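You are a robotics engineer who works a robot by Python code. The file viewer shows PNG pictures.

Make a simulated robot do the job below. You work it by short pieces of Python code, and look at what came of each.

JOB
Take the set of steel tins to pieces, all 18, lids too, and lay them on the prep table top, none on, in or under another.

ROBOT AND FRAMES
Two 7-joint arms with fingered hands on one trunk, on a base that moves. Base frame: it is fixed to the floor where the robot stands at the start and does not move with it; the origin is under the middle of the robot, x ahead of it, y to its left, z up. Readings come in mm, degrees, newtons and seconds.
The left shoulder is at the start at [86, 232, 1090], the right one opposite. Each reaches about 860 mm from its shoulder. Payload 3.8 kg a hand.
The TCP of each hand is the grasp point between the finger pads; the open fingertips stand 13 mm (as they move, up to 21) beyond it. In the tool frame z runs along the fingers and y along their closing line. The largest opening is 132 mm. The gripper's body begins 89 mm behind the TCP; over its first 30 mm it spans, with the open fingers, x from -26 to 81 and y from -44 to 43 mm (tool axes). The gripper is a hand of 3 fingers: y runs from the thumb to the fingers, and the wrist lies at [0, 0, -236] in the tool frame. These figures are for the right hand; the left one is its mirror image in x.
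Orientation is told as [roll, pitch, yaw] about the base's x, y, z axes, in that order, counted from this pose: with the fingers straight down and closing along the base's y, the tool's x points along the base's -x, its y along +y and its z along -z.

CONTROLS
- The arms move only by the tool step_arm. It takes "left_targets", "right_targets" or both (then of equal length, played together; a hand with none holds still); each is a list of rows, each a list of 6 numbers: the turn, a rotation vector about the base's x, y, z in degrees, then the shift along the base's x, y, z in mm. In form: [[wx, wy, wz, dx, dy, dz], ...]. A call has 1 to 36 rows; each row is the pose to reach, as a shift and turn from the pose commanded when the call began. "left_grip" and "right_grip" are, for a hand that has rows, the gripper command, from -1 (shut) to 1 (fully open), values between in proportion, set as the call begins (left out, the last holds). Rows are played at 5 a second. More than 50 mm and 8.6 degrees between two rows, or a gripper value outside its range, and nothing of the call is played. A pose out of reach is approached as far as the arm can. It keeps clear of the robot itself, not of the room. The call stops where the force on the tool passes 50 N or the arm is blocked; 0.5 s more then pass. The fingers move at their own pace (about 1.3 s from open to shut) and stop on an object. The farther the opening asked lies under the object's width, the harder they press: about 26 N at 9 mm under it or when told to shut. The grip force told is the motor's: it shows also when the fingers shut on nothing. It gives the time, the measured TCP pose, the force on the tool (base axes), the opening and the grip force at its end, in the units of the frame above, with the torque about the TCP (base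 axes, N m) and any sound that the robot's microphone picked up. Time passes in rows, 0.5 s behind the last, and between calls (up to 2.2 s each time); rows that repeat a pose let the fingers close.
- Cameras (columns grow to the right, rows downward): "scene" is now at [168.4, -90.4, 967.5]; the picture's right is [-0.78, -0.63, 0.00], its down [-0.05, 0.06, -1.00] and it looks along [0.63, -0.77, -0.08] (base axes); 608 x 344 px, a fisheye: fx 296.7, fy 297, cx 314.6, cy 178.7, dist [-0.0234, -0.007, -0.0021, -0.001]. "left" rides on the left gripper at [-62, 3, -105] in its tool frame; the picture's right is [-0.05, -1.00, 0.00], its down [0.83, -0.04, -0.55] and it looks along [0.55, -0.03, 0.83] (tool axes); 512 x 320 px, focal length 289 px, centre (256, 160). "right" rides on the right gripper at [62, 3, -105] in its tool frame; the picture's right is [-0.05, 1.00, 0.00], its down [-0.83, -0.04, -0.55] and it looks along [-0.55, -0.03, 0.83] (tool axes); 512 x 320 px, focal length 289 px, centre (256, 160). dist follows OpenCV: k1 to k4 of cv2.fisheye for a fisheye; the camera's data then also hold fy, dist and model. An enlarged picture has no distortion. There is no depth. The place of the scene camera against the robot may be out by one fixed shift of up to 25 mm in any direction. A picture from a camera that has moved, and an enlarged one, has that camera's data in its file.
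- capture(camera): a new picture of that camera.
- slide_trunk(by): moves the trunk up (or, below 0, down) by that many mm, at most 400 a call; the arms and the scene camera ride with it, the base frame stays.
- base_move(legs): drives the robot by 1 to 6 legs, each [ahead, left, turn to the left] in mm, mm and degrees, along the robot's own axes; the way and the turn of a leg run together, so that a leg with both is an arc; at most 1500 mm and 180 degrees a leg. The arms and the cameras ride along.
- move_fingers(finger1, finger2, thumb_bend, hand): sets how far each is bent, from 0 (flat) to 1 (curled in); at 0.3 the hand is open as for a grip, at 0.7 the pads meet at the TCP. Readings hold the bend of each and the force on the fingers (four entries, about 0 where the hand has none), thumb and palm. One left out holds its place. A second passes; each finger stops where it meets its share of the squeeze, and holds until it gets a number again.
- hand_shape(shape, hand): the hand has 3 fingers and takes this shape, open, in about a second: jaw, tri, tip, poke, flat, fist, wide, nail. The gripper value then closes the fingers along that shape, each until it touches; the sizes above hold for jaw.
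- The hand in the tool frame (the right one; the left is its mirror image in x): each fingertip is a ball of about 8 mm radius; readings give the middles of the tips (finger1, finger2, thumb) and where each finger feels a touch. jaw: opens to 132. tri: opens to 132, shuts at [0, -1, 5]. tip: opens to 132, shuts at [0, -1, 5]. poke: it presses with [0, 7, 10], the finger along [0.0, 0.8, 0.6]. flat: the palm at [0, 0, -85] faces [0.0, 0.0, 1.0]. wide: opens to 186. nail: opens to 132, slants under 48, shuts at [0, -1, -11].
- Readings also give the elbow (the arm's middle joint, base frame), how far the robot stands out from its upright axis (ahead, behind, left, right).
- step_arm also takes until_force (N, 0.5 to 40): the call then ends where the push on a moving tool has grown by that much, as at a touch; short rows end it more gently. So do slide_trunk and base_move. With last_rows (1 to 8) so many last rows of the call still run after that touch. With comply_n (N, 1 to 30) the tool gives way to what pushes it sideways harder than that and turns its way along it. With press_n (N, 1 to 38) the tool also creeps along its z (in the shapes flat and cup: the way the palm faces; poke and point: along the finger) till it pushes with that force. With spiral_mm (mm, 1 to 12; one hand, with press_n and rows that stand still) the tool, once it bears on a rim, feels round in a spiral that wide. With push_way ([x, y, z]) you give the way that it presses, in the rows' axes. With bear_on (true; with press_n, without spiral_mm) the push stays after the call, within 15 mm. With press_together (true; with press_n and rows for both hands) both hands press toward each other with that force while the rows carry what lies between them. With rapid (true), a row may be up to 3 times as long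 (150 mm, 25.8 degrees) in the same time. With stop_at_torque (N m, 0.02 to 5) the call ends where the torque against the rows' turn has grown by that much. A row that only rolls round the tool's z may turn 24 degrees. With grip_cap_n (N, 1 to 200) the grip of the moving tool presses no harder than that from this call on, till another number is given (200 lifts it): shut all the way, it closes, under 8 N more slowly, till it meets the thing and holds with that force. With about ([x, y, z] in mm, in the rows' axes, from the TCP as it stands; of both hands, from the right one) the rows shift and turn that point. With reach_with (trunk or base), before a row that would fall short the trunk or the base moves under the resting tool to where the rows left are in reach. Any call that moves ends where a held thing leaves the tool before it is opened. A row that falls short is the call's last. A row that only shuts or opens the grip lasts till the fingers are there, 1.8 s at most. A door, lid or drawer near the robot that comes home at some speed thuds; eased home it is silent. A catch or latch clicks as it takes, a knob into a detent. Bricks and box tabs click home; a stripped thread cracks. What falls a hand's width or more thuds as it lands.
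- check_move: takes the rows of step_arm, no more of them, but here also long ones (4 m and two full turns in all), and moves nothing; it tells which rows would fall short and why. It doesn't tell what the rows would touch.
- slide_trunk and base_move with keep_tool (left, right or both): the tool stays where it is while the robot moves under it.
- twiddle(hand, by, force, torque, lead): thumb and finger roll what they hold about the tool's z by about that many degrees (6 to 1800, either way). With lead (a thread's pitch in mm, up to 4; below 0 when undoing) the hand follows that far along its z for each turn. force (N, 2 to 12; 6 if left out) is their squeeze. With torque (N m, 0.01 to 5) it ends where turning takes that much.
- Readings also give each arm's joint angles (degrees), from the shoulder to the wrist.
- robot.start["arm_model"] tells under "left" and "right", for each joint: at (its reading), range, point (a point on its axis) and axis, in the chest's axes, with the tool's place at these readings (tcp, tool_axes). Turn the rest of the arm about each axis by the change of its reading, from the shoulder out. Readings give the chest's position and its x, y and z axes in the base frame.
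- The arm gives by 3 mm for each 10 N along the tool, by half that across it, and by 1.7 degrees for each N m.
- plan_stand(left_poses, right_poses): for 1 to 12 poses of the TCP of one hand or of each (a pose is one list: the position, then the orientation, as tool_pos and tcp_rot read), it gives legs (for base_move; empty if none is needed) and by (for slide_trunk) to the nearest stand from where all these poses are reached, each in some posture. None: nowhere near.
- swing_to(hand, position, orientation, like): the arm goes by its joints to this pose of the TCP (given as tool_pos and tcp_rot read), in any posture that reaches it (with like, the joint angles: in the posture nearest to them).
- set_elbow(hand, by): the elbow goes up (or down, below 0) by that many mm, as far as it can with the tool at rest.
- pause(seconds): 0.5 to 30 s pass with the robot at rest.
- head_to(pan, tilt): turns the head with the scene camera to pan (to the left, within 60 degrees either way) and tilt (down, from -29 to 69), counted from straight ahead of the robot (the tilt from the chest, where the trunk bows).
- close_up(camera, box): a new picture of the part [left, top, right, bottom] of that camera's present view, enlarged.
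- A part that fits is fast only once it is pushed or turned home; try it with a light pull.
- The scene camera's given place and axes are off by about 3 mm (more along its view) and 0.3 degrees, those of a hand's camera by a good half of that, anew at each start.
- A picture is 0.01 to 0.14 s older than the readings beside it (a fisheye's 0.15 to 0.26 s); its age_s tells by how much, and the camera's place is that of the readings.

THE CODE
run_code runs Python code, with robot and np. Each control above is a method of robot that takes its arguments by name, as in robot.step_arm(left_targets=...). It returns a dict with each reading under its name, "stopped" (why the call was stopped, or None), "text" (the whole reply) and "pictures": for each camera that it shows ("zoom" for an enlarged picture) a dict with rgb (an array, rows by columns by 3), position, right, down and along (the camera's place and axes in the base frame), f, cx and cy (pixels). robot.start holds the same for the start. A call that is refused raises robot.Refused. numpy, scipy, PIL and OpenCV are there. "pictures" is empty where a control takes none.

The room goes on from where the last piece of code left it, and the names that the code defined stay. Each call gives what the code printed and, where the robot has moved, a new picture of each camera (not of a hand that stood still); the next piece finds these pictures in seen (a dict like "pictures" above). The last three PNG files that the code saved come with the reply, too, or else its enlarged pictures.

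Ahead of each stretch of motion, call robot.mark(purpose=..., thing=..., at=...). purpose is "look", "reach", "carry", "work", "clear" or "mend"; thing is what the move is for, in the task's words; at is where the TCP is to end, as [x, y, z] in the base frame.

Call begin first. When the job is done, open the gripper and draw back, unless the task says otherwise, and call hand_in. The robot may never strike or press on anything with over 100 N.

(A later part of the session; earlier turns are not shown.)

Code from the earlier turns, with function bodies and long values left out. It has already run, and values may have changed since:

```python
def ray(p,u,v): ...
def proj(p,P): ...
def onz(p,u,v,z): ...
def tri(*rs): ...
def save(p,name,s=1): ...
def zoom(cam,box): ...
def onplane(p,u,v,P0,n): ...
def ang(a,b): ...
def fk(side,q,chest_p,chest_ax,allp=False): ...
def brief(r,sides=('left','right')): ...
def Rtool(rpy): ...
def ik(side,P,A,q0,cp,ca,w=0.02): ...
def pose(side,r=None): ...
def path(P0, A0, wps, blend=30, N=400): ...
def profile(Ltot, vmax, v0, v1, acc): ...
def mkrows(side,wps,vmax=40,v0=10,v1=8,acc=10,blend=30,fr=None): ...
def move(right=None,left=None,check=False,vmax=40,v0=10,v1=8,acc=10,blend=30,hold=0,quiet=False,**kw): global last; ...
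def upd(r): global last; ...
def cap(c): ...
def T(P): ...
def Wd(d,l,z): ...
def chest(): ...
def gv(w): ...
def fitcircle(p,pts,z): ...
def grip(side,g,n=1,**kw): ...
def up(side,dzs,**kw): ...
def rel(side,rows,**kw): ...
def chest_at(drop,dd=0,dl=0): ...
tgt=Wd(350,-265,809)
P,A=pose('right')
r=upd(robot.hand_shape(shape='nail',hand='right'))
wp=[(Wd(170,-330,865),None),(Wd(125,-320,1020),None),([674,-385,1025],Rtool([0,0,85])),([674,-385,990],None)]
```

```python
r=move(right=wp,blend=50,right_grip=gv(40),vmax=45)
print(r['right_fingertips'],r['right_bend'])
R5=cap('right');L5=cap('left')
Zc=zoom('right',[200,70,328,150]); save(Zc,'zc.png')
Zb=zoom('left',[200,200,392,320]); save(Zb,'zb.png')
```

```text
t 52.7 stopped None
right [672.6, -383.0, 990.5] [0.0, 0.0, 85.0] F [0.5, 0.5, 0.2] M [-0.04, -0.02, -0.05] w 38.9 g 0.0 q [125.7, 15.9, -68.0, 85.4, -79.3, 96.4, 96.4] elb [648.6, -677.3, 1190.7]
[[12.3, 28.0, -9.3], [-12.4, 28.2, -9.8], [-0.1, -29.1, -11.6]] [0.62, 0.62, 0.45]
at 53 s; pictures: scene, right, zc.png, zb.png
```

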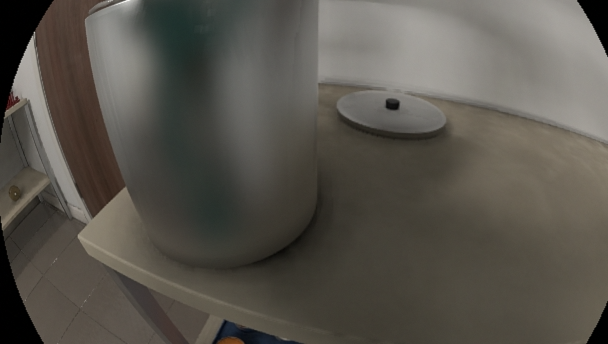

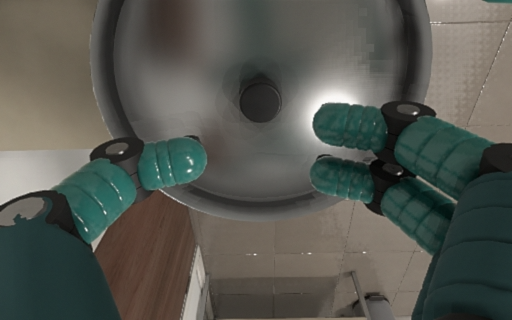

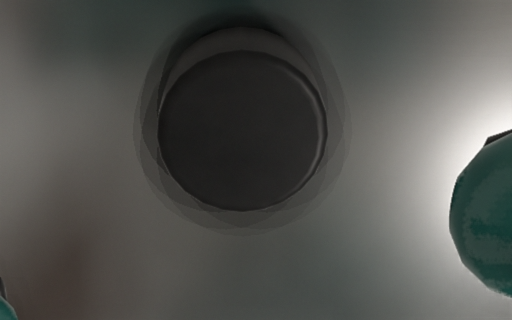

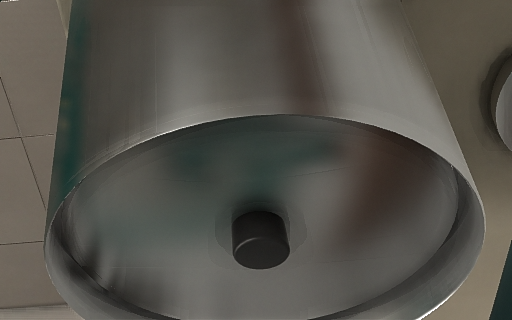

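```python
K2,e=tri(ray(Zc,243,131),ray(Zb,262,253)); print(K2,e, onz(Zc,243,131,958))
P,A=pose('right')
k=onz(Zc,243,131,958); tg=k-2*A[:,0]-1.0*A[:,1]; print(tg)
r=move(right=[([tg[0],tg[1],972],None),([tg[0],tg[1],956],None)],vmax=12,v0=8,v1=5,acc=4,blend=8)
r=move(right=[([tg[0],tg[1],938],None)],vmax=3,v0=3,v1=3,until_force=3)
print(r['right_fingertips'],r.get('right_touch'))
Zc=zoom('right',[170,100,362,220]); save(Zc,'zc.png')
Zb=zoom('left',[200,200,392,320]); save(Zb,'zb.png')
```

```text
[ 671.9 -386.1  954.9] [1.0339871605893811, 1.033987160589535] [ 670.8 -387.3  958. ]
[ 671.9 -385.4  958. ]
t 54.1 stopped None
right [673.2, -386.1, 957.2] [0.0, 0.0, 85.0] F [-0.4, -0.3, 0.0] M [0.03, 0.02, 0.01] w 38.9 g 0.0 q [122.6, 15.8, -70.4, 87.8, -82.0, 93.6, 97.4] elb [657.3, -683.7, 1168.4]
t 55.9 stopped stopped in row 6 (right hand): the force on the tool changed by as much as was asked; the commanded pose now lies on the row's line, as far along as the tool got
right [671.9, -386.8, 943.4] [0.0, 0.0, 85.0] F [0.0, -0.2, -0.3] M [0.01, 0.03, 0.0] w 40.0 g 0.2 q [121.5, 15.6, -71.4, 88.5, -83.0, 92.7, 97.7] elb [653.9, -685.9, 1161.7]
[[12.2, 28.0, -11.4], [-11.8, 27.9, -11.1], [-0.1, -29.1, -11.6]] None
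at 56 s; pictures: scene, right, zc.png, zb.png
```

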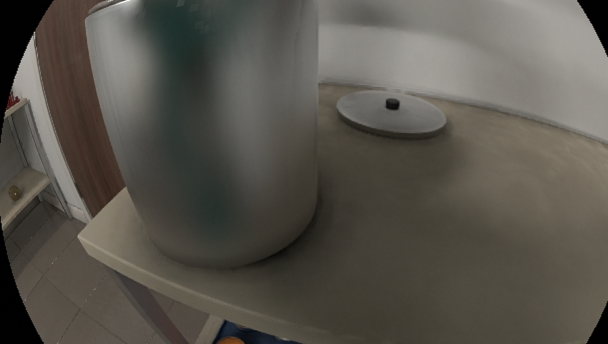

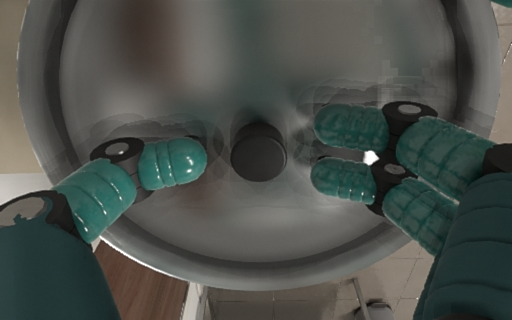

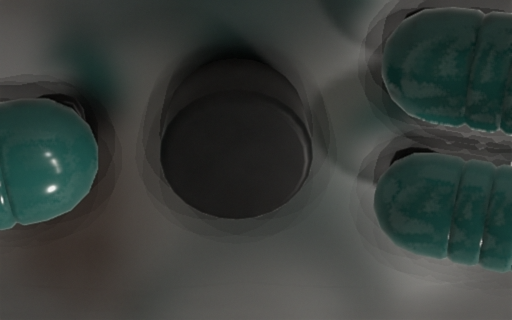

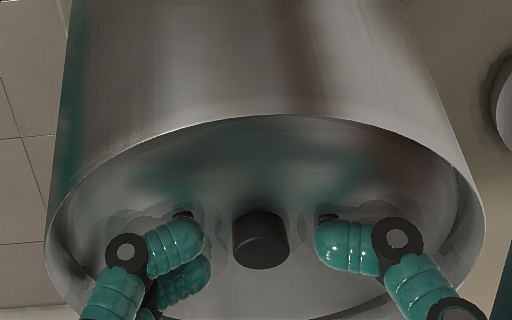

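```python
r=grip('right',-1,n=7,press_n=3)
robot.mark(purpose='work',thing='lid of the second steel tin',at=[672,-386,960])
r=up('right',[1.5,3,4.5,4.5,4.5])
Zb=zoom('left',[200,200,392,320]); save(Zb,'zb.png')
```

```text
t 59.2 stopped None
right [671.2, -384.8, 943.4] [0.3, -0.1, 85.0] F [-2.4, 1.7, 2.5] M [0.02, 0.18, -0.01] w 12.7 g 26.4 q [121.3, 15.6, -71.4, 88.3, -82.8, 92.6, 97.4] elb [655.9, -684.3, 1159.2]
[[12.2, 13.0, -10.6], [-12.0, 14.0, -10.9], [0.3, -17.2, -12.4]] [11.0, 14.2, 0.0, 0.0, 21.2, 0.0] [[6.9, 6.7, -5.1], [-6.8, 8.4, -4.7], [0.2, -10.9, -13.6]]
t 60.3 stopped None
right [671.3, -385.9, 945.5] [0.3, 0.0, 85.0] F [-0.3, 3.4, -3.0] M [0.03, 0.14, 0.0] w 11.0 g 26.2 q [121.4, 15.7, -71.3, 88.3, -82.8, 92.7, 97.5] elb [657.6, -685.3, 1164.3]
[[12.2, 13.0, -10.6], [-11.6, 13.7, -9.8], [-0.7, -17.2, -11.5]] [9.9, 13.9, 0.1, 0.0, 21.3, 0.0] [[6.7, 6.5, -5.0], [-7.1, 8.8, -3.8], [0.4, -10.8, -12.1]]
at 60 s; pictures: scene, right, zb.png
```

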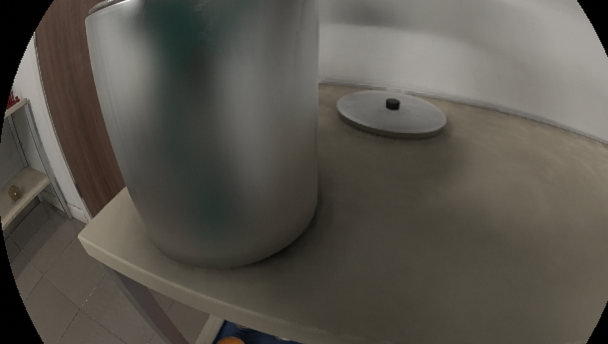

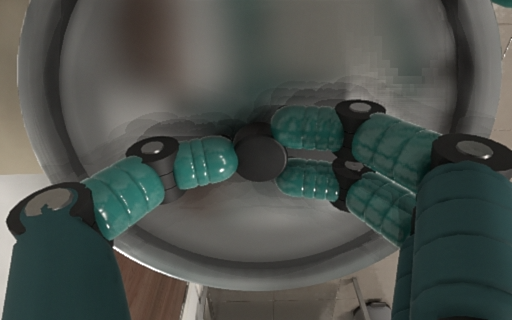

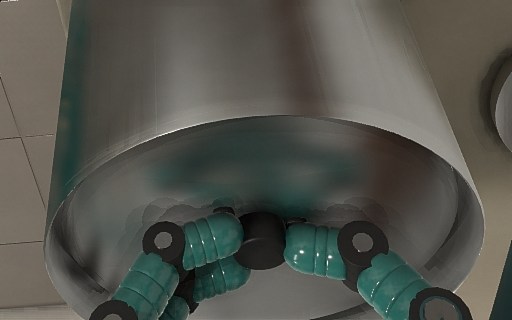

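```python
for i in range(4):
    r=rel('right',[[0,.2,1.2],[0,.4,2.4],[0,.4,2.4],[0,.4,2.4]])
    if 'heard' in r['text'] or r['stopped'] or r['right_tool_pos'][2]>951: break
Zb=zoom('left',[200,200,392,320]); save(Zb,'zb.png')
```

```text
t 61.2 stopped None
right [671.6, -386.7, 946.2] [0.3, 0.1, 84.9] F [0.0, 1.6, -9.2] M [0.02, 0.14, -0.01] w 10.2 g 25.5 q [121.5, 15.6, -71.3, 88.2, -82.7, 92.8, 97.5] elb [657.6, -685.3, 1164.7]
[[11.9, 13.3, -9.1], [-11.6, 13.7, -9.8], [-0.7, -17.2, -11.5]] [10.5, 13.2, 0.0, 0.0, 20.8, 0.0] [[6.4, 7.1, -3.6], [-7.1, 10.0, -4.3], [-0.4, -10.3, -11.7]]
SOUND ['heard: pop']
t 62.2 stopped None
right [672.5, -385.0, 949.7] [-0.1, 0.0, 85.0] F [-0.3, -0.4, -1.5] M [-0.05, 0.0, 0.0] w 11.6 g 18.6 q [122.0, 15.7, -70.9, 88.1, -82.5, 93.1, 97.5] elb [656.3, -683.2, 1167.1]
[[12.1, 11.5, -10.7], [-11.3, 14.0, -10.3], [-0.7, -17.2, -11.5]] [9.7, 10.8, 0.1, 0.1, 19.4, 0.1] [[7.5, 6.7, -4.7], [-7.4, 8.0, -4.7], [0.0, -13.1, -10.0]]
at 62 s; pictures: scene, right, zb.png
```

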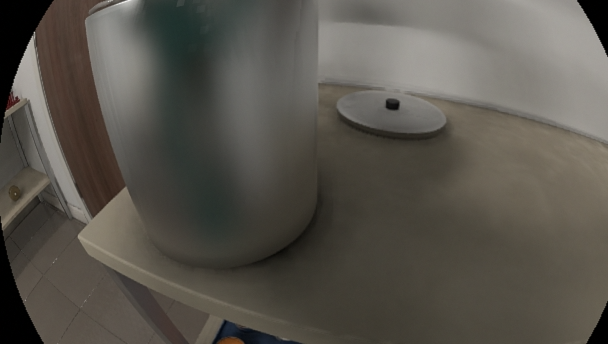

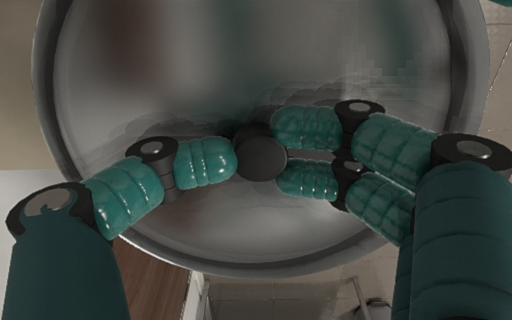

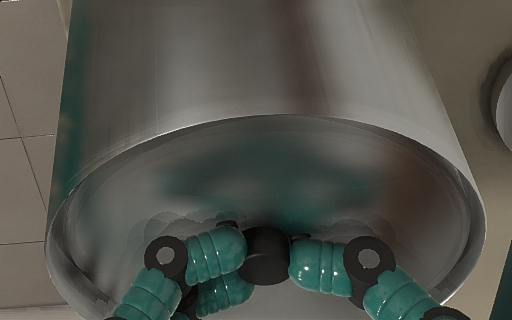

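```python
def putdown(side,wp,tz,quiet=False,vmax=40,**kw):
    r=move(**{side:wp},vmax=vmax,v0=6,acc=8,v1=5,blend=40,**kw)
    if r['stopped']: return r
    P,A=pose(side)
    r=move(**{side:[([P[0],P[1],tz-10],None)]},vmax=4,v0=4,v1=4,until_force=2.5)
    print(r[side+'_finger forces'],T(r[side+'_tool_pos'])); return r
P,A=pose('right')
robot.mark(purpose='carry',thing='lid of the second steel tin',at=[float(x) for x in Wd(372,-440,791)])
wp=[(P+[0,0,65],None),(Wd(125,-340,1005),None),(Wd(180,-420,845),Rtool([0,0,80])),(Wd(372,-440,830),None),(Wd(372,-440,801),None)]
move(right=wp,check=True)
r=putdown('right',wp,791)
L6=cap('left'); Zb=zoom('left',[200,200,392,320]); save(Zb,'zb.png')
```

```text
21 every row is in reach
right fingertips at the last pose, as now bent (base frame): [[893.0, -736.0, 814.0], [896.0, -712.0, 813.0], [924.0, -729.0, 815.0]]
t 67.0 stopped None
right [908.0, -726.0, 801.5] [0.2, -0.2, 80.1] F [-0.2, -0.3, -0.1] M [0.0, 0.0, 0.0] w 11.3 g 26.3 q [97.9, 39.9, -70.8, 56.3, -95.4, 84.4, 40.4] elb [638.3, -852.2, 1068.6]
t 68.8 stopped stopped in row 6 (right hand): the force on the tool changed by as much as was asked; the commanded pose now lies on the row's line, as far along as the tool got
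right [906.2, -726.1, 787.5] [0.3, -0.1, 80.1] F [0.1, -0.2, 0.6] M [0.02, 0.08, 0.01] w 11.6 g 25.8 q [96.9, 39.2, -71.1, 55.5, -95.8, 83.2, 40.1] elb [638.8, -851.9, 1064.5]
[13.1, 15.8, 0.0, 0.0, 29.3, 0.0] [ 371.2 -440.8  787.5]
at 69 s; pictures: scene, right, zb.png
```

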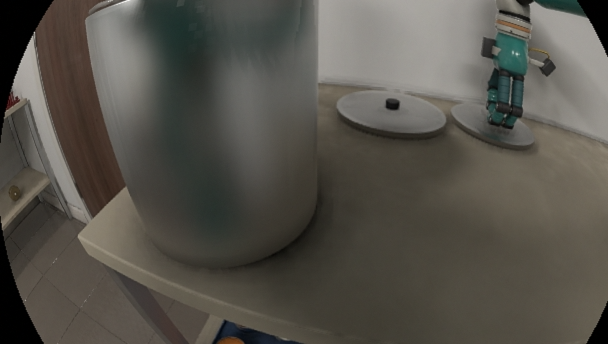

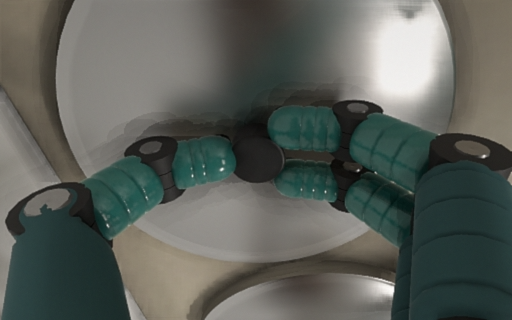

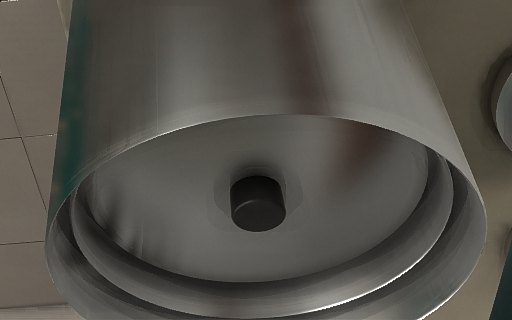

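```python
CR={'position':np.array([62,3,-105.]),'right':np.array([-0.0518,0.9987,0.001]),'down':np.array([-0.8292,-0.0424,-0.5572]),'along':np.array([-0.5564,-0.03,0.8304]),'f':288.8,'cx':256.,'cy':160.}
def onx(u,v,x): return onplane(CR,u,v,np.array([x,0,0.]),np.array([1.,0,0]))
print('jaw132: f distal',onx(477,103,22),'f mid',onx(508,152,23.5),'th distal',onx(58,150,10),'th mid',onx(37,203,11.5))
print('jaw43: f distal',onx(386,99,22),'f mid',onx(472,149,23.5),'th distal',onx(148,144,10),'th mid',onx(53,199,11.5))
print('jaw13: f distal',onx(338,100,22),'f mid',onx(420,142,23.5),'th distal',onx(183,140,10),'th mid',onx(90,189,11.5))
print('nail130: f distal',onx(480,103,22),'th distal',onx(73,146,10),'th mid',onx(38,206,11.5))
print('nail39: f distal',onx(407,109,22),'th distal',onx(117,149,10),'th mid',onx(20,211,11.5))
print('nail12: f distal',onx(360,108,22),'f mid',onx(473,149,23.5),'th distal',onx(152,147,10),'th mid',onx(50,201,11.5))
print('knob3',[ (z,onz(Zb,258,216,z)) for z in (936,938,940)])
for z in (941,943,945): print('rim2',z,fitcircle(Zb,[(70,200),(453,190),(250,318),(130,286),(380,289)],z))
for z in (925,927,929): print('lid3',z,fitcircle(Zb,[(260,282),(427,172),(130,250),(370,255),(90,205)],z))
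```

```text
jaw132: f distal [ 22.   71.7 -17.9] f mid [ 23.5  59.1 -48.7] th distal [ 10.  -72.4 -15.3] th mid [ 11.5 -59.6 -46.1]
jaw43: f distal [ 22.   45.4 -11.2] f mid [ 23.5  52.1 -46.8] th distal [ 10.  -39.5 -13.8] th mid [ 11.5 -56.  -44.7]
jaw13: f distal [ 22.   29.3 -10.1] f mid [ 23.5  41.9 -42.6] th distal [ 10.  -26.9 -12. ] th mid [ 11.5 -47.4 -40.9]
nail130: f distal [ 22.   72.6 -18. ] th distal [ 10.  -68.1 -12.8] th mid [ 11.5 -58.5 -47.4]
nail39: f distal [ 22.   48.7 -19.9] th distal [ 10.  -50.  -16.5] th mid [ 11.5 -62.3 -49.1]
nail12: f distal [ 22.   34.7 -17.5] f mid [ 23.5  52.3 -46.8] th distal [ 10.  -37.3 -16.1] th mid [ 11.5 -56.3 -45.5]
knob3 [(936, array([ 672.7, -391.4,  936. ])), (938, array([ 673. , -388.3,  938. ])), (940, array([ 673.2, -385.3,  940. ]))]
rim2 941 (array([ 674.8, -385.5]), np.float64(74.1760819556442), array([ 1.6, -1.1,  0.9, -2.6,  1.1]))
rim2 943 (array([ 675.1, -382.4]), np.float64(73.3500676799693), array([ 1.6, -1. ,  0.9, -2.6,  1.1]))
rim2 945 (array([ 675.3, -379.3]), np.float64(72.52405340428969), array([ 1.5, -1. ,  0.9, -2.5,  1.1]))
lid3 925 (array([ 674.2, -391.4]), np.float64(69.44576109844971), array([-0.8, -1. , -1.2,  1.7,  1.2]))
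lid3 927 (array([ 674.5, -388.5]), np.float64(68.7356817416075), array([-0.8, -1. , -1.2,  1.7,  1.2]))
lid3 929 (array([ 674.7, -385.6]), np.float64(68.02560238476964), array([-0.8, -1. , -1.2,  1.6,  1.2]))
at 69 s; pictures: none, as the robot has not moved
```

```python
def release(side,thing,w=36,h=30):
    P,A=pose(side)
    robot.mark(purpose='clear',thing=thing,at=[float(x) for x in P+[0,0,h]])
    r=upd(robot.step_arm(**{side+'_targets':[[0,0,0,0,0,float(z)] for z in (0,0,0,4,14,h)],side+'_grip':gv(w)})); brief(r,(side,)); return r
r=release('right','lid of the second steel tin')
robot.mark(purpose='reach',thing='lid of the third steel tin',at=[672,-386,926])
wp=[(Wd(180,-400,850),None),(Wd(125,-300,1000),Rtool([0,0,85])),([672.5,-386,1000],None),([672.5,-386,945],None)]
r=move(right=wp,blend=45,vmax=45,v1=6)
print(r['right_fingertips'])
R5=cap('right')
Zc=zoom('right',[200,90,328,170]); save(Zc,'zc.png')
Zb=zoom('left',[200,200,392,320]); save(Zb,'zb.png')
```

```text
t 72.1 stopped None
right [906.9, -724.8, 817.9] [0.2, 0.0, 80.0] F [-0.2, 0.6, 0.3] M [0.01, -0.01, 0.0] w 36.6 g 0.0 q [99.1, 40.8, -70.4, 57.7, -94.9, 85.8, 41.2] elb [642.0, -853.9, 1078.5]
t 76.0 stopped None
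right [672.1, -387.0, 944.5] [0.2, -0.2, 84.9] F [-1.1, -0.2, 0.1] M [0.0, 0.07, 0.0] w 36.6 g 0.1 q [121.8, 16.1, -71.8, 88.8, -82.5, 92.0, 97.7] elb [658.7, -687.6, 1164.5]
[[12.1, 25.9, -11.2], [-12.0, 25.4, -11.2], [0.1, -27.1, -11.8]]
at 76 s; pictures: scene, right, zc.png, zb.png
```

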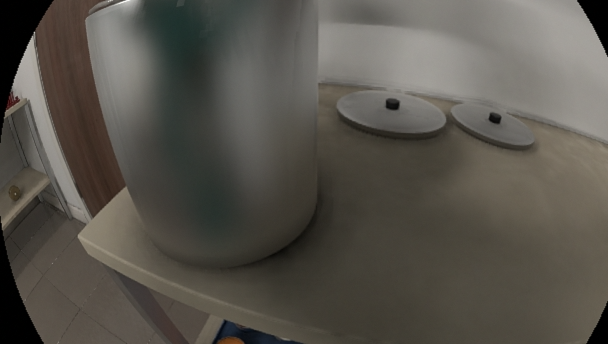

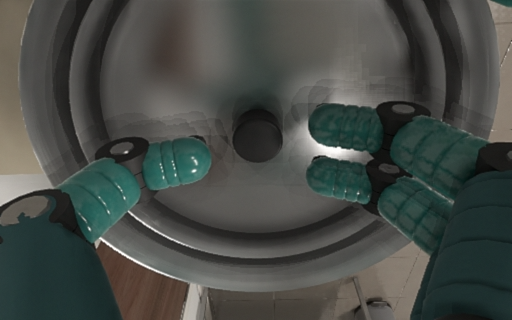

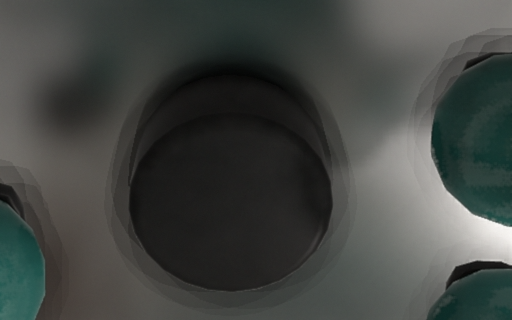

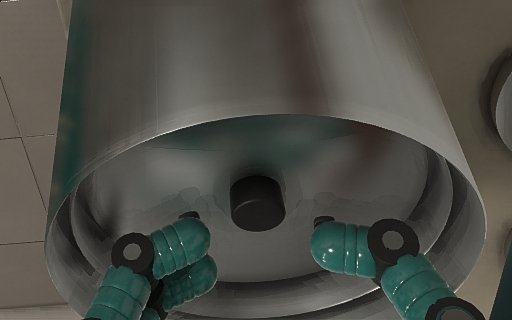

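```python
def grabknob(side,k,ztouch,off=(-1.0,0.0)):
    P,A=pose(side); tg=k+off[0]*A[:,0]+off[1]*A[:,1]; print('tg',tg)
    r=move(**{side:[([tg[0],tg[1],(P[2]+ztouch)/2+2],None),([tg[0],tg[1],ztouch-8],None)]},vmax=4,v0=4,v1=3,acc=1,blend=4,until_force=3)
    print(r[side+'_fingertips'],r.get(side+'_touch')); return r
k=onz(Zc,230,202,939); print(k,tri(ray(Zc,230,202),ray(Zb,258,216)))
r=grabknob('right',k,926)
if abs(r['right_tool_pos'][2]-926)<3:
    r=grip('right',-1,n=6,press_n=3)
    robot.mark(purpose='work',thing='lid of the third steel tin',at=[672,-386,940])
    z0=r['right_tool_pos'][2]
    r=up('right',[1.5,3,4.5,4.5,4.5])
    for i in range(4):
        r=up('right',[1,2,2,2])
        if 'heard' in r['text'] or r['stopped'] or r['right_tool_pos'][2]>z0+6: break
Zb=zoom('left',[200,200,392,320]); save(Zb,'zb.png')
```

```text
[ 672.6 -384.5  939. ] (array([ 672.9, -385.2,  940.1]), [0.419975984008351, 0.41997598400796915])
tg [ 672.7 -383.6  939. ]
t 77.8 stopped stopped in row 7 (right hand): the force on the tool changed by as much as was asked; the commanded pose now lies on the row's line, as far along as the tool got
right [672.1, -383.5, 927.5] [0.2, -0.2, 84.9] F [0.3, -0.7, 0.8] M [0.01, 0.03, -0.01] w 36.8 g 0.1 q [120.6, 15.1, -73.1, 88.3, -83.8, 90.8, 97.6] elb [657.9, -681.7, 1156.3]
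[[12.1, 25.9, -11.2], [-12.0, 25.4, -11.2], [0.1, -27.1, -11.8]] [[14.5, 22.2, -2.9], None, None]
t 80.0 stopped None
right [672.4, -384.0, 929.1] [0.3, -0.2, 85.0] F [-2.0, -0.8, 3.8] M [-0.02, 0.15, 0.05] w 12.1 g 25.8 q [120.5, 15.0, -73.1, 88.0, -83.7, 90.8, 97.4] elb [657.5, -681.7, 1153.9]
[[11.3, 13.9, -11.8], [-11.9, 10.2, -11.0], [0.0, -16.5, -13.7]] [13.7, 10.2, 0.1, 0.0, 20.8, 0.0] [[7.6, 9.3, -5.1], [-7.2, 5.6, -5.5], [2.0, -11.7, -11.1]]
t 81.1 stopped None
right [671.9, -383.2, 929.5] [0.3, -0.1, 84.8] F [-0.7, -0.1, -7.7] M [0.01, 0.12, 0.02] w 11.5 g 26.2 q [120.6, 15.1, -73.0, 88.1, -83.6, 90.9, 97.5] elb [658.4, -685.5, 1156.0]
[[11.3, 13.9, -11.8], [-11.9, 10.2, -11.0], [0.1, -17.2, -12.3]] [12.3, 9.9, 0.1, 0.0, 18.6, 0.0] [[6.8, 9.7, -5.9], [-7.1, 5.6, -5.2], [0.2, -11.2, -12.0]]
SOUND ['heard: pop']
t 82.2 stopped None
right [672.3, -383.4, 932.8] [0.1, -0.2, 84.9] F [-0.2, -0.7, -0.2] M [0.01, 0.02, 0.03] w 9.7 g 18.5 q [121.0, 15.3, -72.7, 88.2, -83.5, 91.0, 97.6] elb [657.3, -683.5, 1159.2]
[[11.8, 14.3, -10.2], [-12.1, 11.2, -9.6], [0.3, -15.6, -12.8]] [11.3, 10.6, 0.0, 0.1, 19.1, 0.0] [[6.8, 8.4, -4.6], [-6.9, 6.2, -4.8], [0.9, -10.8, -9.9]]
at 82 s; pictures: scene, right, zb.png
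```

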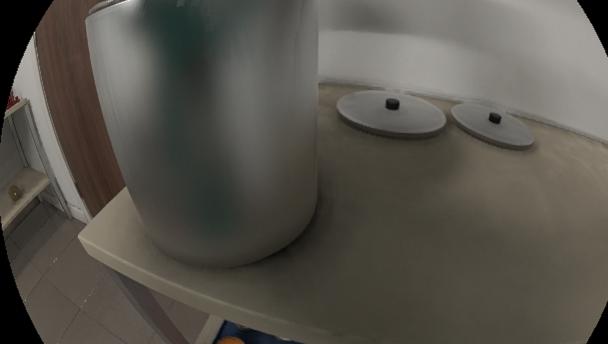

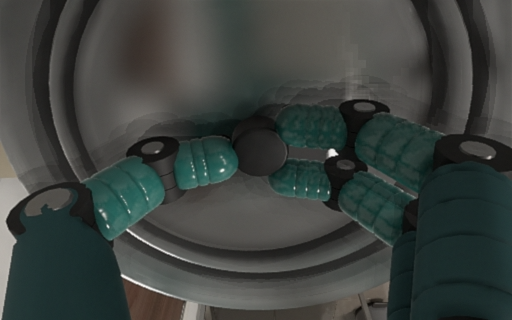

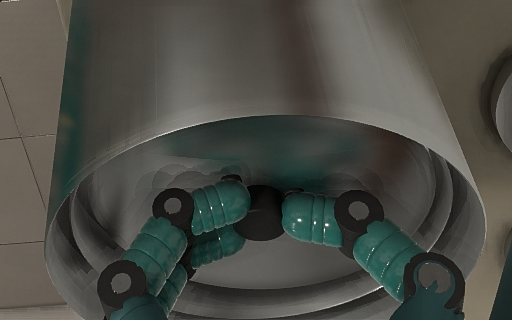

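```python
P,A=pose('right')
robot.mark(purpose='carry',thing='lid of the third steel tin',at=[float(x) for x in Wd(380,-600,789)])
wp=[([P[0],P[1],1015],None),(Wd(125,-340,1005),None),(Wd(180,-500,850),Rtool([0,0,75])),(Wd(380,-600,830),None),(Wd(380,-600,799),None)]
move(right=wp,check=True)
r=putdown('right',wp,788)
Zb=zoom('left',[200,200,392,320]); save(Zb,'zb.png')
```

```text
23 every row is in reach
right fingertips at the last pose, as now bent (base frame): [[881.0, -894.0, 809.0], [890.0, -871.0, 809.0], [913.0, -890.0, 811.0]]
t 87.7 stopped None
right [896.5, -885.0, 798.4] [-0.1, 0.5, 75.2] F [0.2, 0.5, -0.5] M [-0.01, 0.01, 0.02] w 9.2 g 25.8 q [93.1, 53.2, -69.5, 52.9, -93.0, 82.8, 28.1] elb [600.3, -924.0, 1075.1]
t 89.3 stopped stopped in row 6 (right hand): the force on the tool changed by as much as was asked; the commanded pose now lies on the row's line, as far along as the tool got
right [896.3, -885.5, 788.1] [0.0, 0.5, 75.2] F [-0.5, 0.5, 0.0] M [0.03, 0.08, 0.03] w 10.3 g 26.1 q [92.4, 52.1, -69.6, 51.2, -93.2, 81.8, 27.2] elb [603.3, -919.6, 1070.1]
[17.6, 13.0, 0.1, 0.0, 29.0, 0.0] [ 379.9 -600.3  788.1]
at 89 s; pictures: scene, right, zb.png
```

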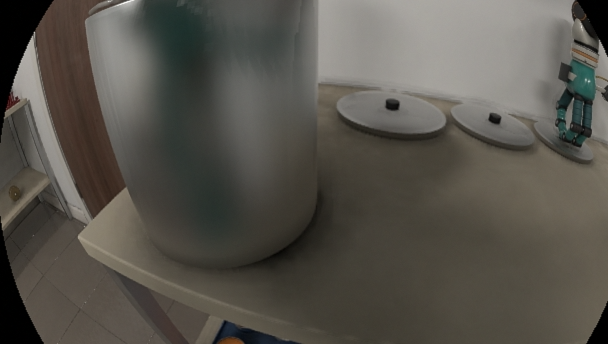

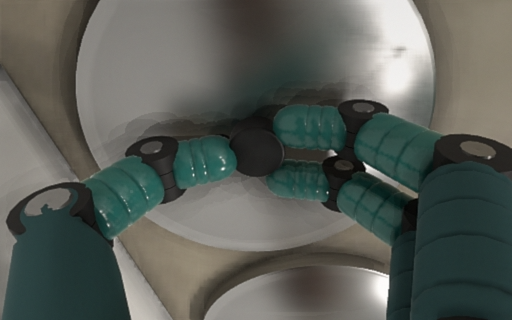

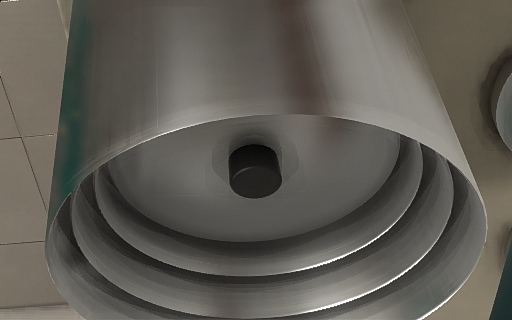

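```python
p=seen['right']
print('lid3',fitcircle(p,[(76,85),(436,80),(255,251),(100,10),(415,8),(190,238)],790))
print('lid2',fitcircle(p,[(205,317),(300,266),(380,280),(240,282)],790))
print('knob4',[ (z,onz(Zb,256,182,z)) for z in (922,924,926)])
for z in (925,927,929): print('rim3',z,fitcircle(Zb,[(95,180),(422,165),(250,275),(150,254),(370,247)],z))
for z in (911,913,915): print('lid4',z,fitcircle(Zb,[(250,242),(401,142),(150,217),(350,215),(108,170)],z))
for z in (959,961): print('rim1',z,fitcircle(Zb,[(45,255),(486,230),(290,114),(130,145),(420,140),(60,295)],z))
```

```text
lid3 (array([ 896.9, -889.8]), np.float64(68.66498740675726), array([ 0.7,  0.1,  0.3, -0.6, -0.1, -0.5]))
lid2 (array([ 911.8, -737.8]), np.float64(67.84236882660943), array([ 0.1,  0.3, -0.1, -0.3]))
knob4 [(922, array([ 673.9, -389.3,  922. ])), (924, array([ 674.2, -386.4,  924. ])), (926, array([ 674.4, -383.6,  926. ]))]
rim3 925 (array([ 675.1, -388.2]), np.float64(66.80410403781791), array([ 0.7, -1. , -0.9, -0.6,  1.7]))
rim3 927 (array([ 675.3, -385.3]), np.float64(66.12138452796424), array([ 0.7, -1. , -0.9, -0.6,  1.7]))
rim3 929 (array([ 675.5, -382.4]), np.float64(65.43866501811821), array([ 0.7, -1. , -0.9, -0.5,  1.7]))
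lid4 911 (array([ 674.5, -387.9]), np.float64(62.23808410643389), array([ 0.2, -0.4, -1. ,  0.4,  0.7]))
lid4 913 (array([ 674.7, -385.2]), np.float64(61.64449246021053), array([ 0.2, -0.4, -1. ,  0.4,  0.7]))
lid4 915 (array([ 674.9, -382.6]), np.float64(61.05090081398486), array([ 0.2, -0.4, -1. ,  0.4,  0.7]))
rim1 959 (array([ 673.1, -382.8]), np.float64(80.74113083629432), array([-0.1, -0. , -0.7,  0.5,  0.4, -0. ]))
rim1 961 (array([ 673.3, -379.4]), np.float64(79.74247739367043), array([-0.1, -0. , -0.7,  0.5,  0.4, -0. ]))
at 89 s; pictures: none, as the robot has not moved
```

```python
r=release('right','lid of the third steel tin',w=33)
robot.mark(purpose='reach',thing='lid of the fourth steel tin',at=[673,-384,912])
wp=[(Wd(180,-480,850),None),(Wd(125,-300,1000),Rtool([0,0,85])),([673,-384,1000],None),([673,-384,934],None)]
r=move(right=wp,blend=45,vmax=45,v1=6)
print(r['right_fingertips'])
Zc=zoom('right',[200,90,328,170]); save(Zc,'zc.png')
Zb=zoom('left',[200,200,392,320]); save(Zb,'zb.png')
```

```text
t 91.9 stopped None
right [897.8, -886.3, 816.9] [0.0, 0.0, 75.3] F [0.7, -0.3, -0.1] M [0.03, 0.0, 0.04] w 32.9 g 0.1 q [94.5, 53.8, -68.9, 52.8, -92.3, 84.5, 27.7] elb [603.6, -920.8, 1082.1]
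t 96.3 stopped None
right [671.5, -383.0, 934.7] [-0.1, 0.0, 84.7] F [0.3, 0.6, -0.2] M [-0.01, 0.01, 0.03] w 32.9 g 0.1 q [118.9, 14.1, -70.3, 87.8, -85.8, 93.6, 98.1] elb [657.0, -679.8, 1149.5]
[[11.0, 24.0, -11.0], [-12.0, 23.1, -11.0], [0.4, -25.1, -11.5]]
at 96 s; pictures: scene, right, zc.png, zb.png
```

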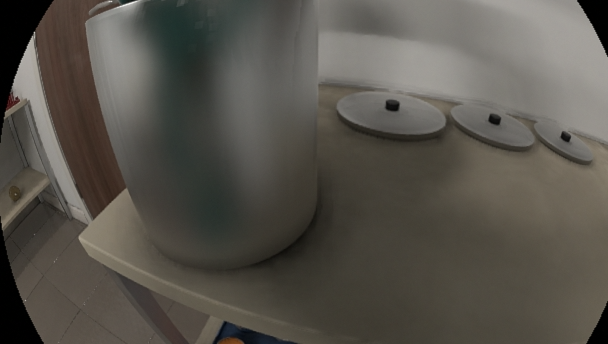

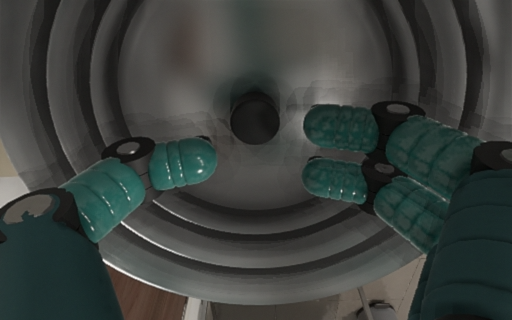

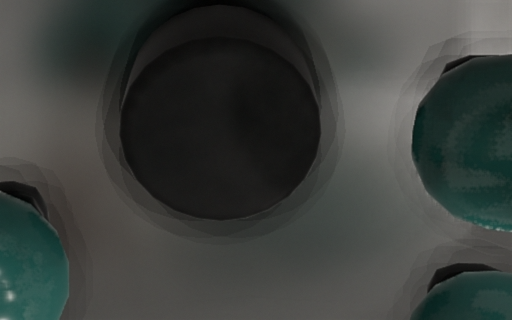

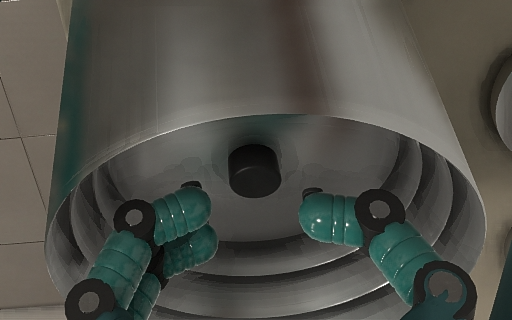

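```python
k=onz(Zc,220,128,924.5); print(k,tri(ray(Zc,220,128),ray(Zb,256,182)))
r=grabknob('right',k,912,off=(0,0))
if abs(r['right_tool_pos'][2]-912)<3:
    r=grip('right',-1,n=6,press_n=3)
    robot.mark(purpose='work',thing='fourth steel tin by its knob',at=[672,-386,925])
    z0=r['right_tool_pos'][2]
    r=up('right',[1,2,3,3,3])
    for i in range(7):
        r=up('right',[1,1,1])
        if 'heard' in r['text'] or r['stopped'] or r['right_tool_pos'][2]>z0+5: break
Zb=zoom('left',[200,200,392,320]); save(Zb,'zb.png')
```

```text
[ 674.3 -388.   924.5] (array([ 674.4, -387.5,  923.3]), [0.06585305439599826, 0.06585305439604244])
tg [ 674.3 -388.   924.5]
t 98.4 stopped stopped in row 8 (right hand): the force on the tool changed by as much as was asked; the commanded pose now lies on the row's line, as far along as the tool got
right [676.1, -388.1, 913.4] [0.0, 0.0, 84.7] F [-0.1, -0.4, 2.3] M [0.0, -0.02, 0.03] w 33.2 g 0.1 q [116.8, 14.6, -72.0, 88.8, -87.6, 92.0, 97.8] elb [659.5, -684.2, 1137.3]
[[11.0, 24.0, -11.0], [-12.0, 23.1, -11.0], [-0.4, -25.8, -12.2]] [[12.1, 19.9, -3.6], [-11.1, 20.2, -3.6], [-0.2, -26.6, -3.0]]
t 100.1 stopped None
right [675.6, -387.5, 911.5] [0.3, 0.1, 84.7] F [-0.7, -1.1, 1.9] M [0.02, 0.14, -0.04] w 14.0 g 26.8 q [116.6, 14.6, -72.0, 88.9, -87.5, 92.0, 97.9] elb [660.6, -689.3, 1139.6]
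[[12.6, 13.3, -11.3], [-12.4, 15.2, -12.0], [0.4, -15.4, -13.5]] [12.2, 12.7, 0.0, 0.0, 20.6, 0.0] [[6.6, 8.4, -5.1], [-6.9, 10.4, -5.5], [-1.3, -9.0, -12.7]]
t 101.3 stopped None
right [675.8, -386.9, 913.8] [0.3, 0.1, 84.7] F [1.4, -0.3, -5.5] M [-0.02, 0.13, -0.03] w 11.7 g 26.1 q [116.8, 14.5, -72.0, 88.6, -87.4, 92.1, 97.8] elb [658.7, -684.7, 1135.4]
[[12.3, 11.6, -10.5], [-12.5, 15.8, -10.7], [-0.3, -14.6, -12.3]] [11.4, 10.9, 0.0, 0.0, 19.9, 0.0] [[6.7, 7.6, -4.2], [-7.1, 11.7, -4.8], [-1.3, -8.7, -12.0]]
t 102.0 stopped None
right [674.9, -388.0, 912.9] [0.3, 0.1, 84.7] F [-0.9, 0.8, -6.8] M [0.03, 0.09, 0.02] w 11.2 g 26.0 q [116.8, 14.5, -71.9, 88.6, -87.4, 92.1, 97.8] elb [661.1, -684.7, 1135.2]
[[12.3, 11.6, -10.5], [-12.5, 15.8, -10.7], [-0.3, -14.6, -12.3]] [10.7, 10.6, 0.0, 0.1, 18.7, 0.0] [[6.7, 6.7, -5.9], [-7.2, 10.9, -5.2], [0.2, -8.9, -12.3]]
t 102.7 stopped None
right [675.0, -388.1, 913.0] [0.2, 0.1, 84.7] F [-0.5, 0.7, -8.1] M [-0.01, 0.12, 0.01] w 11.2 g 25.8 q [116.8, 14.5, -71.9, 88.6, -87.4, 92.1, 97.8] elb [661.1, -684.7, 1135.2]
[[12.3, 11.6, -10.5], [-12.5, 15.8, -10.7], [-0.3, -14.6, -12.3]] [10.9, 10.6, 0.1, 0.0, 18.6, 0.1] [[7.2, 7.1, -5.5], [-7.1, 10.8, -4.8], [-1.0, -8.6, -12.4]]
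t 103.4 stopped None
right [676.2, -386.9, 914.3] [0.2, 0.1, 84.7] F [0.7, 0.1, -8.5] M [-0.01, 0.08, 0.01] w 11.1 g 26.7 q [116.9, 14.5, -71.9, 88.6, -87.4, 92.2, 97.8] elb [661.1, -684.7, 1135.2]
[[12.3, 11.6, -10.5], [-11.8, 15.1, -9.8], [-0.3, -14.6, -12.3]] [11.1, 11.2, 0.0, 0.0, 19.1, 0.0] [[7.2, 6.6, -4.7], [-7.3, 11.3, -4.9], [-0.6, -9.5, -11.1]]
t 104.1 stopped None
right [675.8, -387.2, 916.4] [0.0, 0.0, 84.6] F [-0.2, 0.2, -8.4] M [-0.04, 0.0, 0.01] w 11.1 g 26.6 q [117.0, 14.5, -71.8, 88.6, -87.3, 92.3, 97.8] elb [659.7, -687.6, 1140.4]
[[12.3, 11.9, -10.2], [-11.8, 15.1, -9.8], [-0.3, -14.6, -12.3]] [11.3, 11.2, 0.1, 0.0, 18.7, 0.0] [[7.3, 7.3, -4.6], [-6.8, 10.5, -6.2], [-1.3, -8.7, -10.9]]
t 104.9 stopped None
right [675.4, -388.7, 917.6] [0.0, 0.0, 84.6] F [0.0, -0.2, -8.5] M [-0.03, 0.06, -0.02] w 11.1 g 26.1 q [117.1, 14.7, -71.7, 88.6, -87.2, 92.4, 97.8] elb [659.0, -684.0, 1142.1]
[[12.3, 11.9, -10.2], [-11.8, 15.1, -9.8], [-0.3, -14.6, -12.3]] [11.2, 11.4, 0.1, 0.1, 18.8, 0.0] [[7.1, 6.3, -5.2], [-7.2, 11.4, -5.9], [-0.7, -9.6, -10.7]]
at 105 s; pictures: scene, right, zb.png
```

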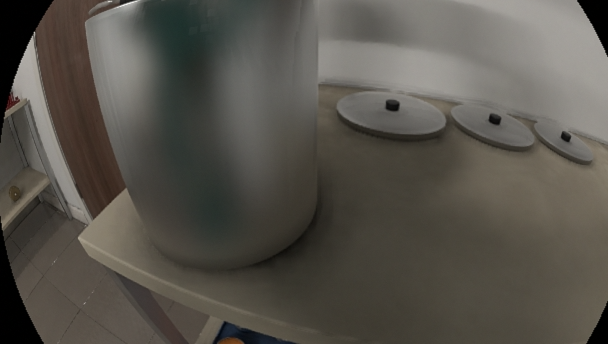

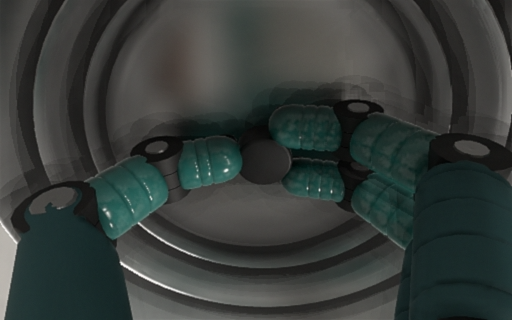

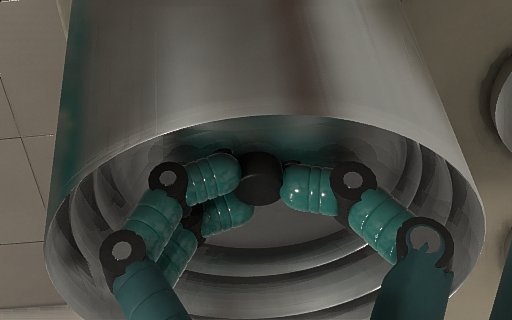

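```python
robot.mark(purpose='carry',thing='fourth steel tin with the smaller ones inside',at=[675,-388,1108])
r=up('right',[13,14,14,14,14])
```

```text
t 106.0 stopped None
right [676.5, -388.1, 934.0] [0.0, 0.0, 84.6] F [-0.2, 0.1, -8.3] M [0.0, 0.0, 0.0] w 11.1 g 26.1 q [118.6, 14.9, -70.4, 88.2, -85.8, 93.6, 97.7] elb [658.4, -684.0, 1149.3]
[[12.3, 11.9, -10.2], [-11.8, 15.1, -9.8], [-0.3, -14.6, -12.3]] [11.7, 11.1, 0.0, 0.0, 18.6, 0.1] [[7.3, 6.8, -4.6], [-6.2, 11.2, -6.7], [-1.4, -8.6, -11.4]]
at 106 s; pictures: scene, right
```

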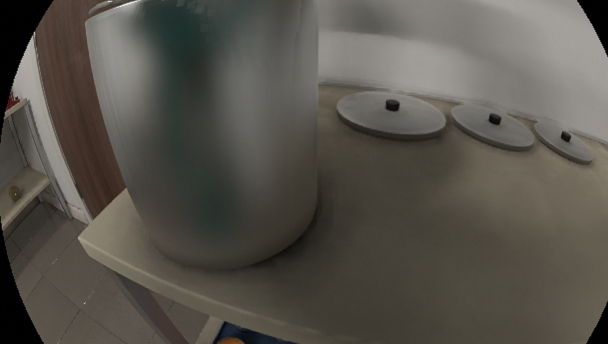

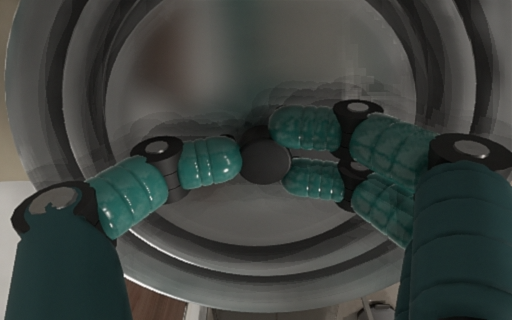

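```python
P,A=pose('right')
wp=[([675.5,-388,1108],None)]
move(right=wp,vmax=8,v0=3,v1=2,acc=1.5,check=True)
r=move(right=wp,vmax=8,v0=3,v1=2,acc=1.5)
print(r['right_fingertips'],r['right_finger forces'],r.get('right_touch'))
Zb=zoom('left',[150,180,400,320]); save(Zb,'zb.png')
```

```text
26 every row is in reach
right fingertips at the last pose, as now bent (base frame): [[661.0, -399.0, 1118.0], [660.0, -375.0, 1118.0], [689.0, -389.0, 1120.0]]
SOUND ['heard: pop, thud']
t 111.5 stopped None
right [674.7, -388.5, 1106.7] [-0.1, 0.0, 84.7] F [0.3, 0.6, -0.8] M [0.0, -0.01, 0.03] w 10.4 g 26.0 q [140.7, 19.2, -68.5, 74.8, -65.3, 100.9, 89.7] elb [619.8, -674.2, 1272.6]
[[12.2, 11.5, -9.9], [-11.8, 15.1, -9.8], [-0.3, -15.6, -10.8]] [14.8, 14.3, 0.0, 0.0, 23.9, 0.0] [[7.4, 6.1, -5.0], [-7.1, 11.7, -5.3], [-0.7, -9.4, -9.1]]
at 112 s; pictures: scene, right, zb.png
```

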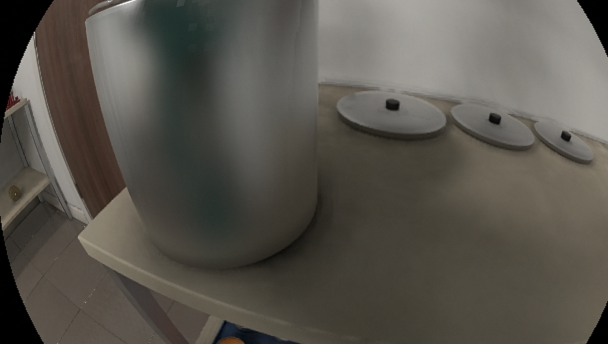

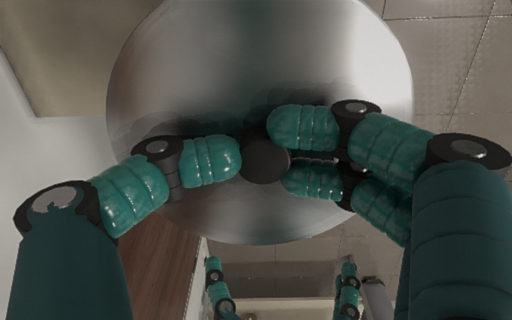

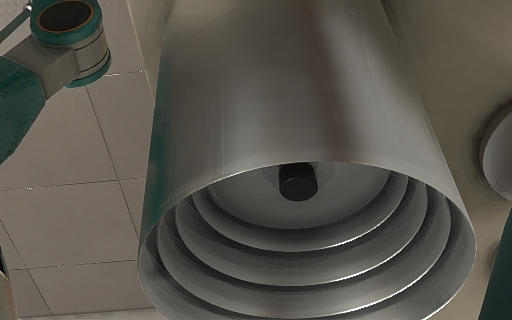

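```python
robot.mark(purpose='carry',thing='lid of the fourth steel tin',at=[float(x) for x in Wd(372,-745,788)])
wp=[(Wd(125,-360,1040),None),(Wd(185,-620,850),Rtool([0,0,70])),(Wd(372,-745,830),None),(Wd(372,-745,798),None)]
move(right=wp,check=True)
r=putdown('right',wp,787,vmax=45)
Zb=zoom('left',[200,200,392,320]); save(Zb,'zb.png')
```

```text
24 every row is in reach
right fingertips at the last pose, as now bent (base frame): [[857.0, -1035.0, 809.0], [860.0, -1011.0, 809.0], [885.0, -1033.0, 810.0]]
t 116.6 stopped None
right [872.4, -1028.3, 799.6] [-0.1, 0.2, 70.0] F [0.1, 0.5, -1.0] M [0.02, 0.01, -0.01] w 9.4 g 25.9 q [93.5, 57.2, -76.5, 32.0, -82.7, 80.1, 8.2] elb [591.0, -935.9, 1082.9]
t 118.1 stopped stopped in row 5 (right hand): the force on the tool changed by as much as was asked; the commanded pose now lies on the row's line, as far along as the tool got
right [872.7, -1027.4, 788.6] [0.0, 0.2, 70.0] F [-1.0, 0.2, 0.3] M [0.0, 0.08, 0.03] w 9.4 g 26.2 q [92.7, 56.5, -76.5, 31.4, -82.7, 79.3, 8.0] elb [593.7, -935.8, 1075.1]
[12.8, 16.2, 0.1, 0.1, 26.9, 0.0] [ 373.  -744.   788.6]
at 118 s; pictures: scene, right, zb.png
```

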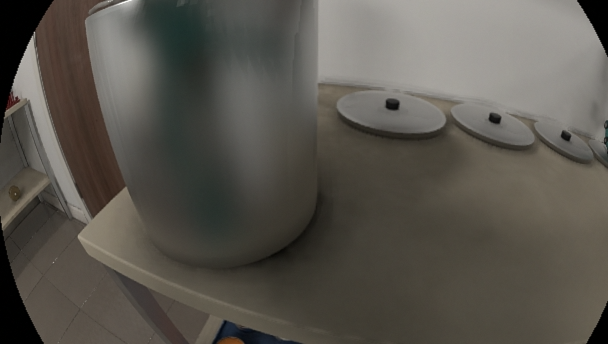

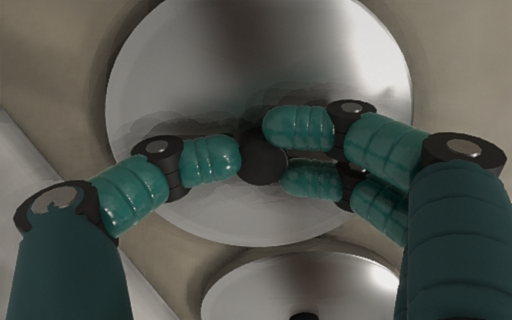

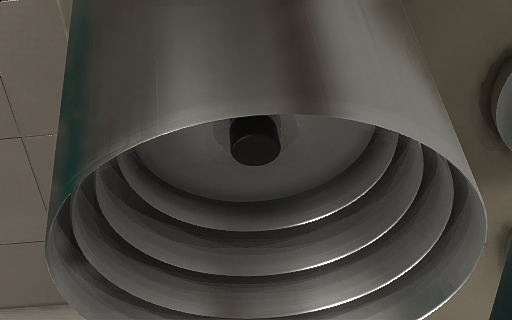

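```python
r=release('right','lid of the fourth steel tin',w=29)
robot.mark(purpose='reach',thing='fifth steel tin by its knob',at=[674,-386,896])
wp=[(Wd(185,-600,850),None),(Wd(125,-310,1000),Rtool([0,0,85])),([674.5,-386,1000],None),([674.5,-386,925],None)]
r=move(right=wp,blend=45,vmax=45,v1=5)
print(r['right_fingertips'])
R5=cap('right');save(R5,'r.png',2)
Zc=zoom('right',[200,70,328,150]); save(Zc,'zc.png')
Zb=zoom('left',[200,200,392,320]); save(Zb,'zb.png')
```

```text
t 120.5 stopped None
right [871.4, -1028.5, 818.1] [-0.1, 0.2, 70.0] F [0.1, -0.2, -0.4] M [-0.03, -0.01, 0.03] w 28.5 g 0.0 q [94.9, 59.6, -76.5, 35.6, -83.0, 81.7, 10.0] elb [583.4, -946.6, 1093.8]
t 125.6 stopped None
right [675.6, -386.0, 923.8] [0.1, -0.2, 85.1] F [-0.3, -0.2, -0.5] M [-0.01, 0.03, 0.0] w 28.5 g 0.1 q [122.2, 16.0, -76.5, 88.2, -81.7, 87.5, 96.5] elb [654.4, -682.8, 1171.7]
[[11.6, 22.4, -11.0], [-12.2, 23.1, -9.4], [-0.2, -24.1, -12.4]]
at 126 s; pictures: scene, right, r.png, zc.png, zb.png
```

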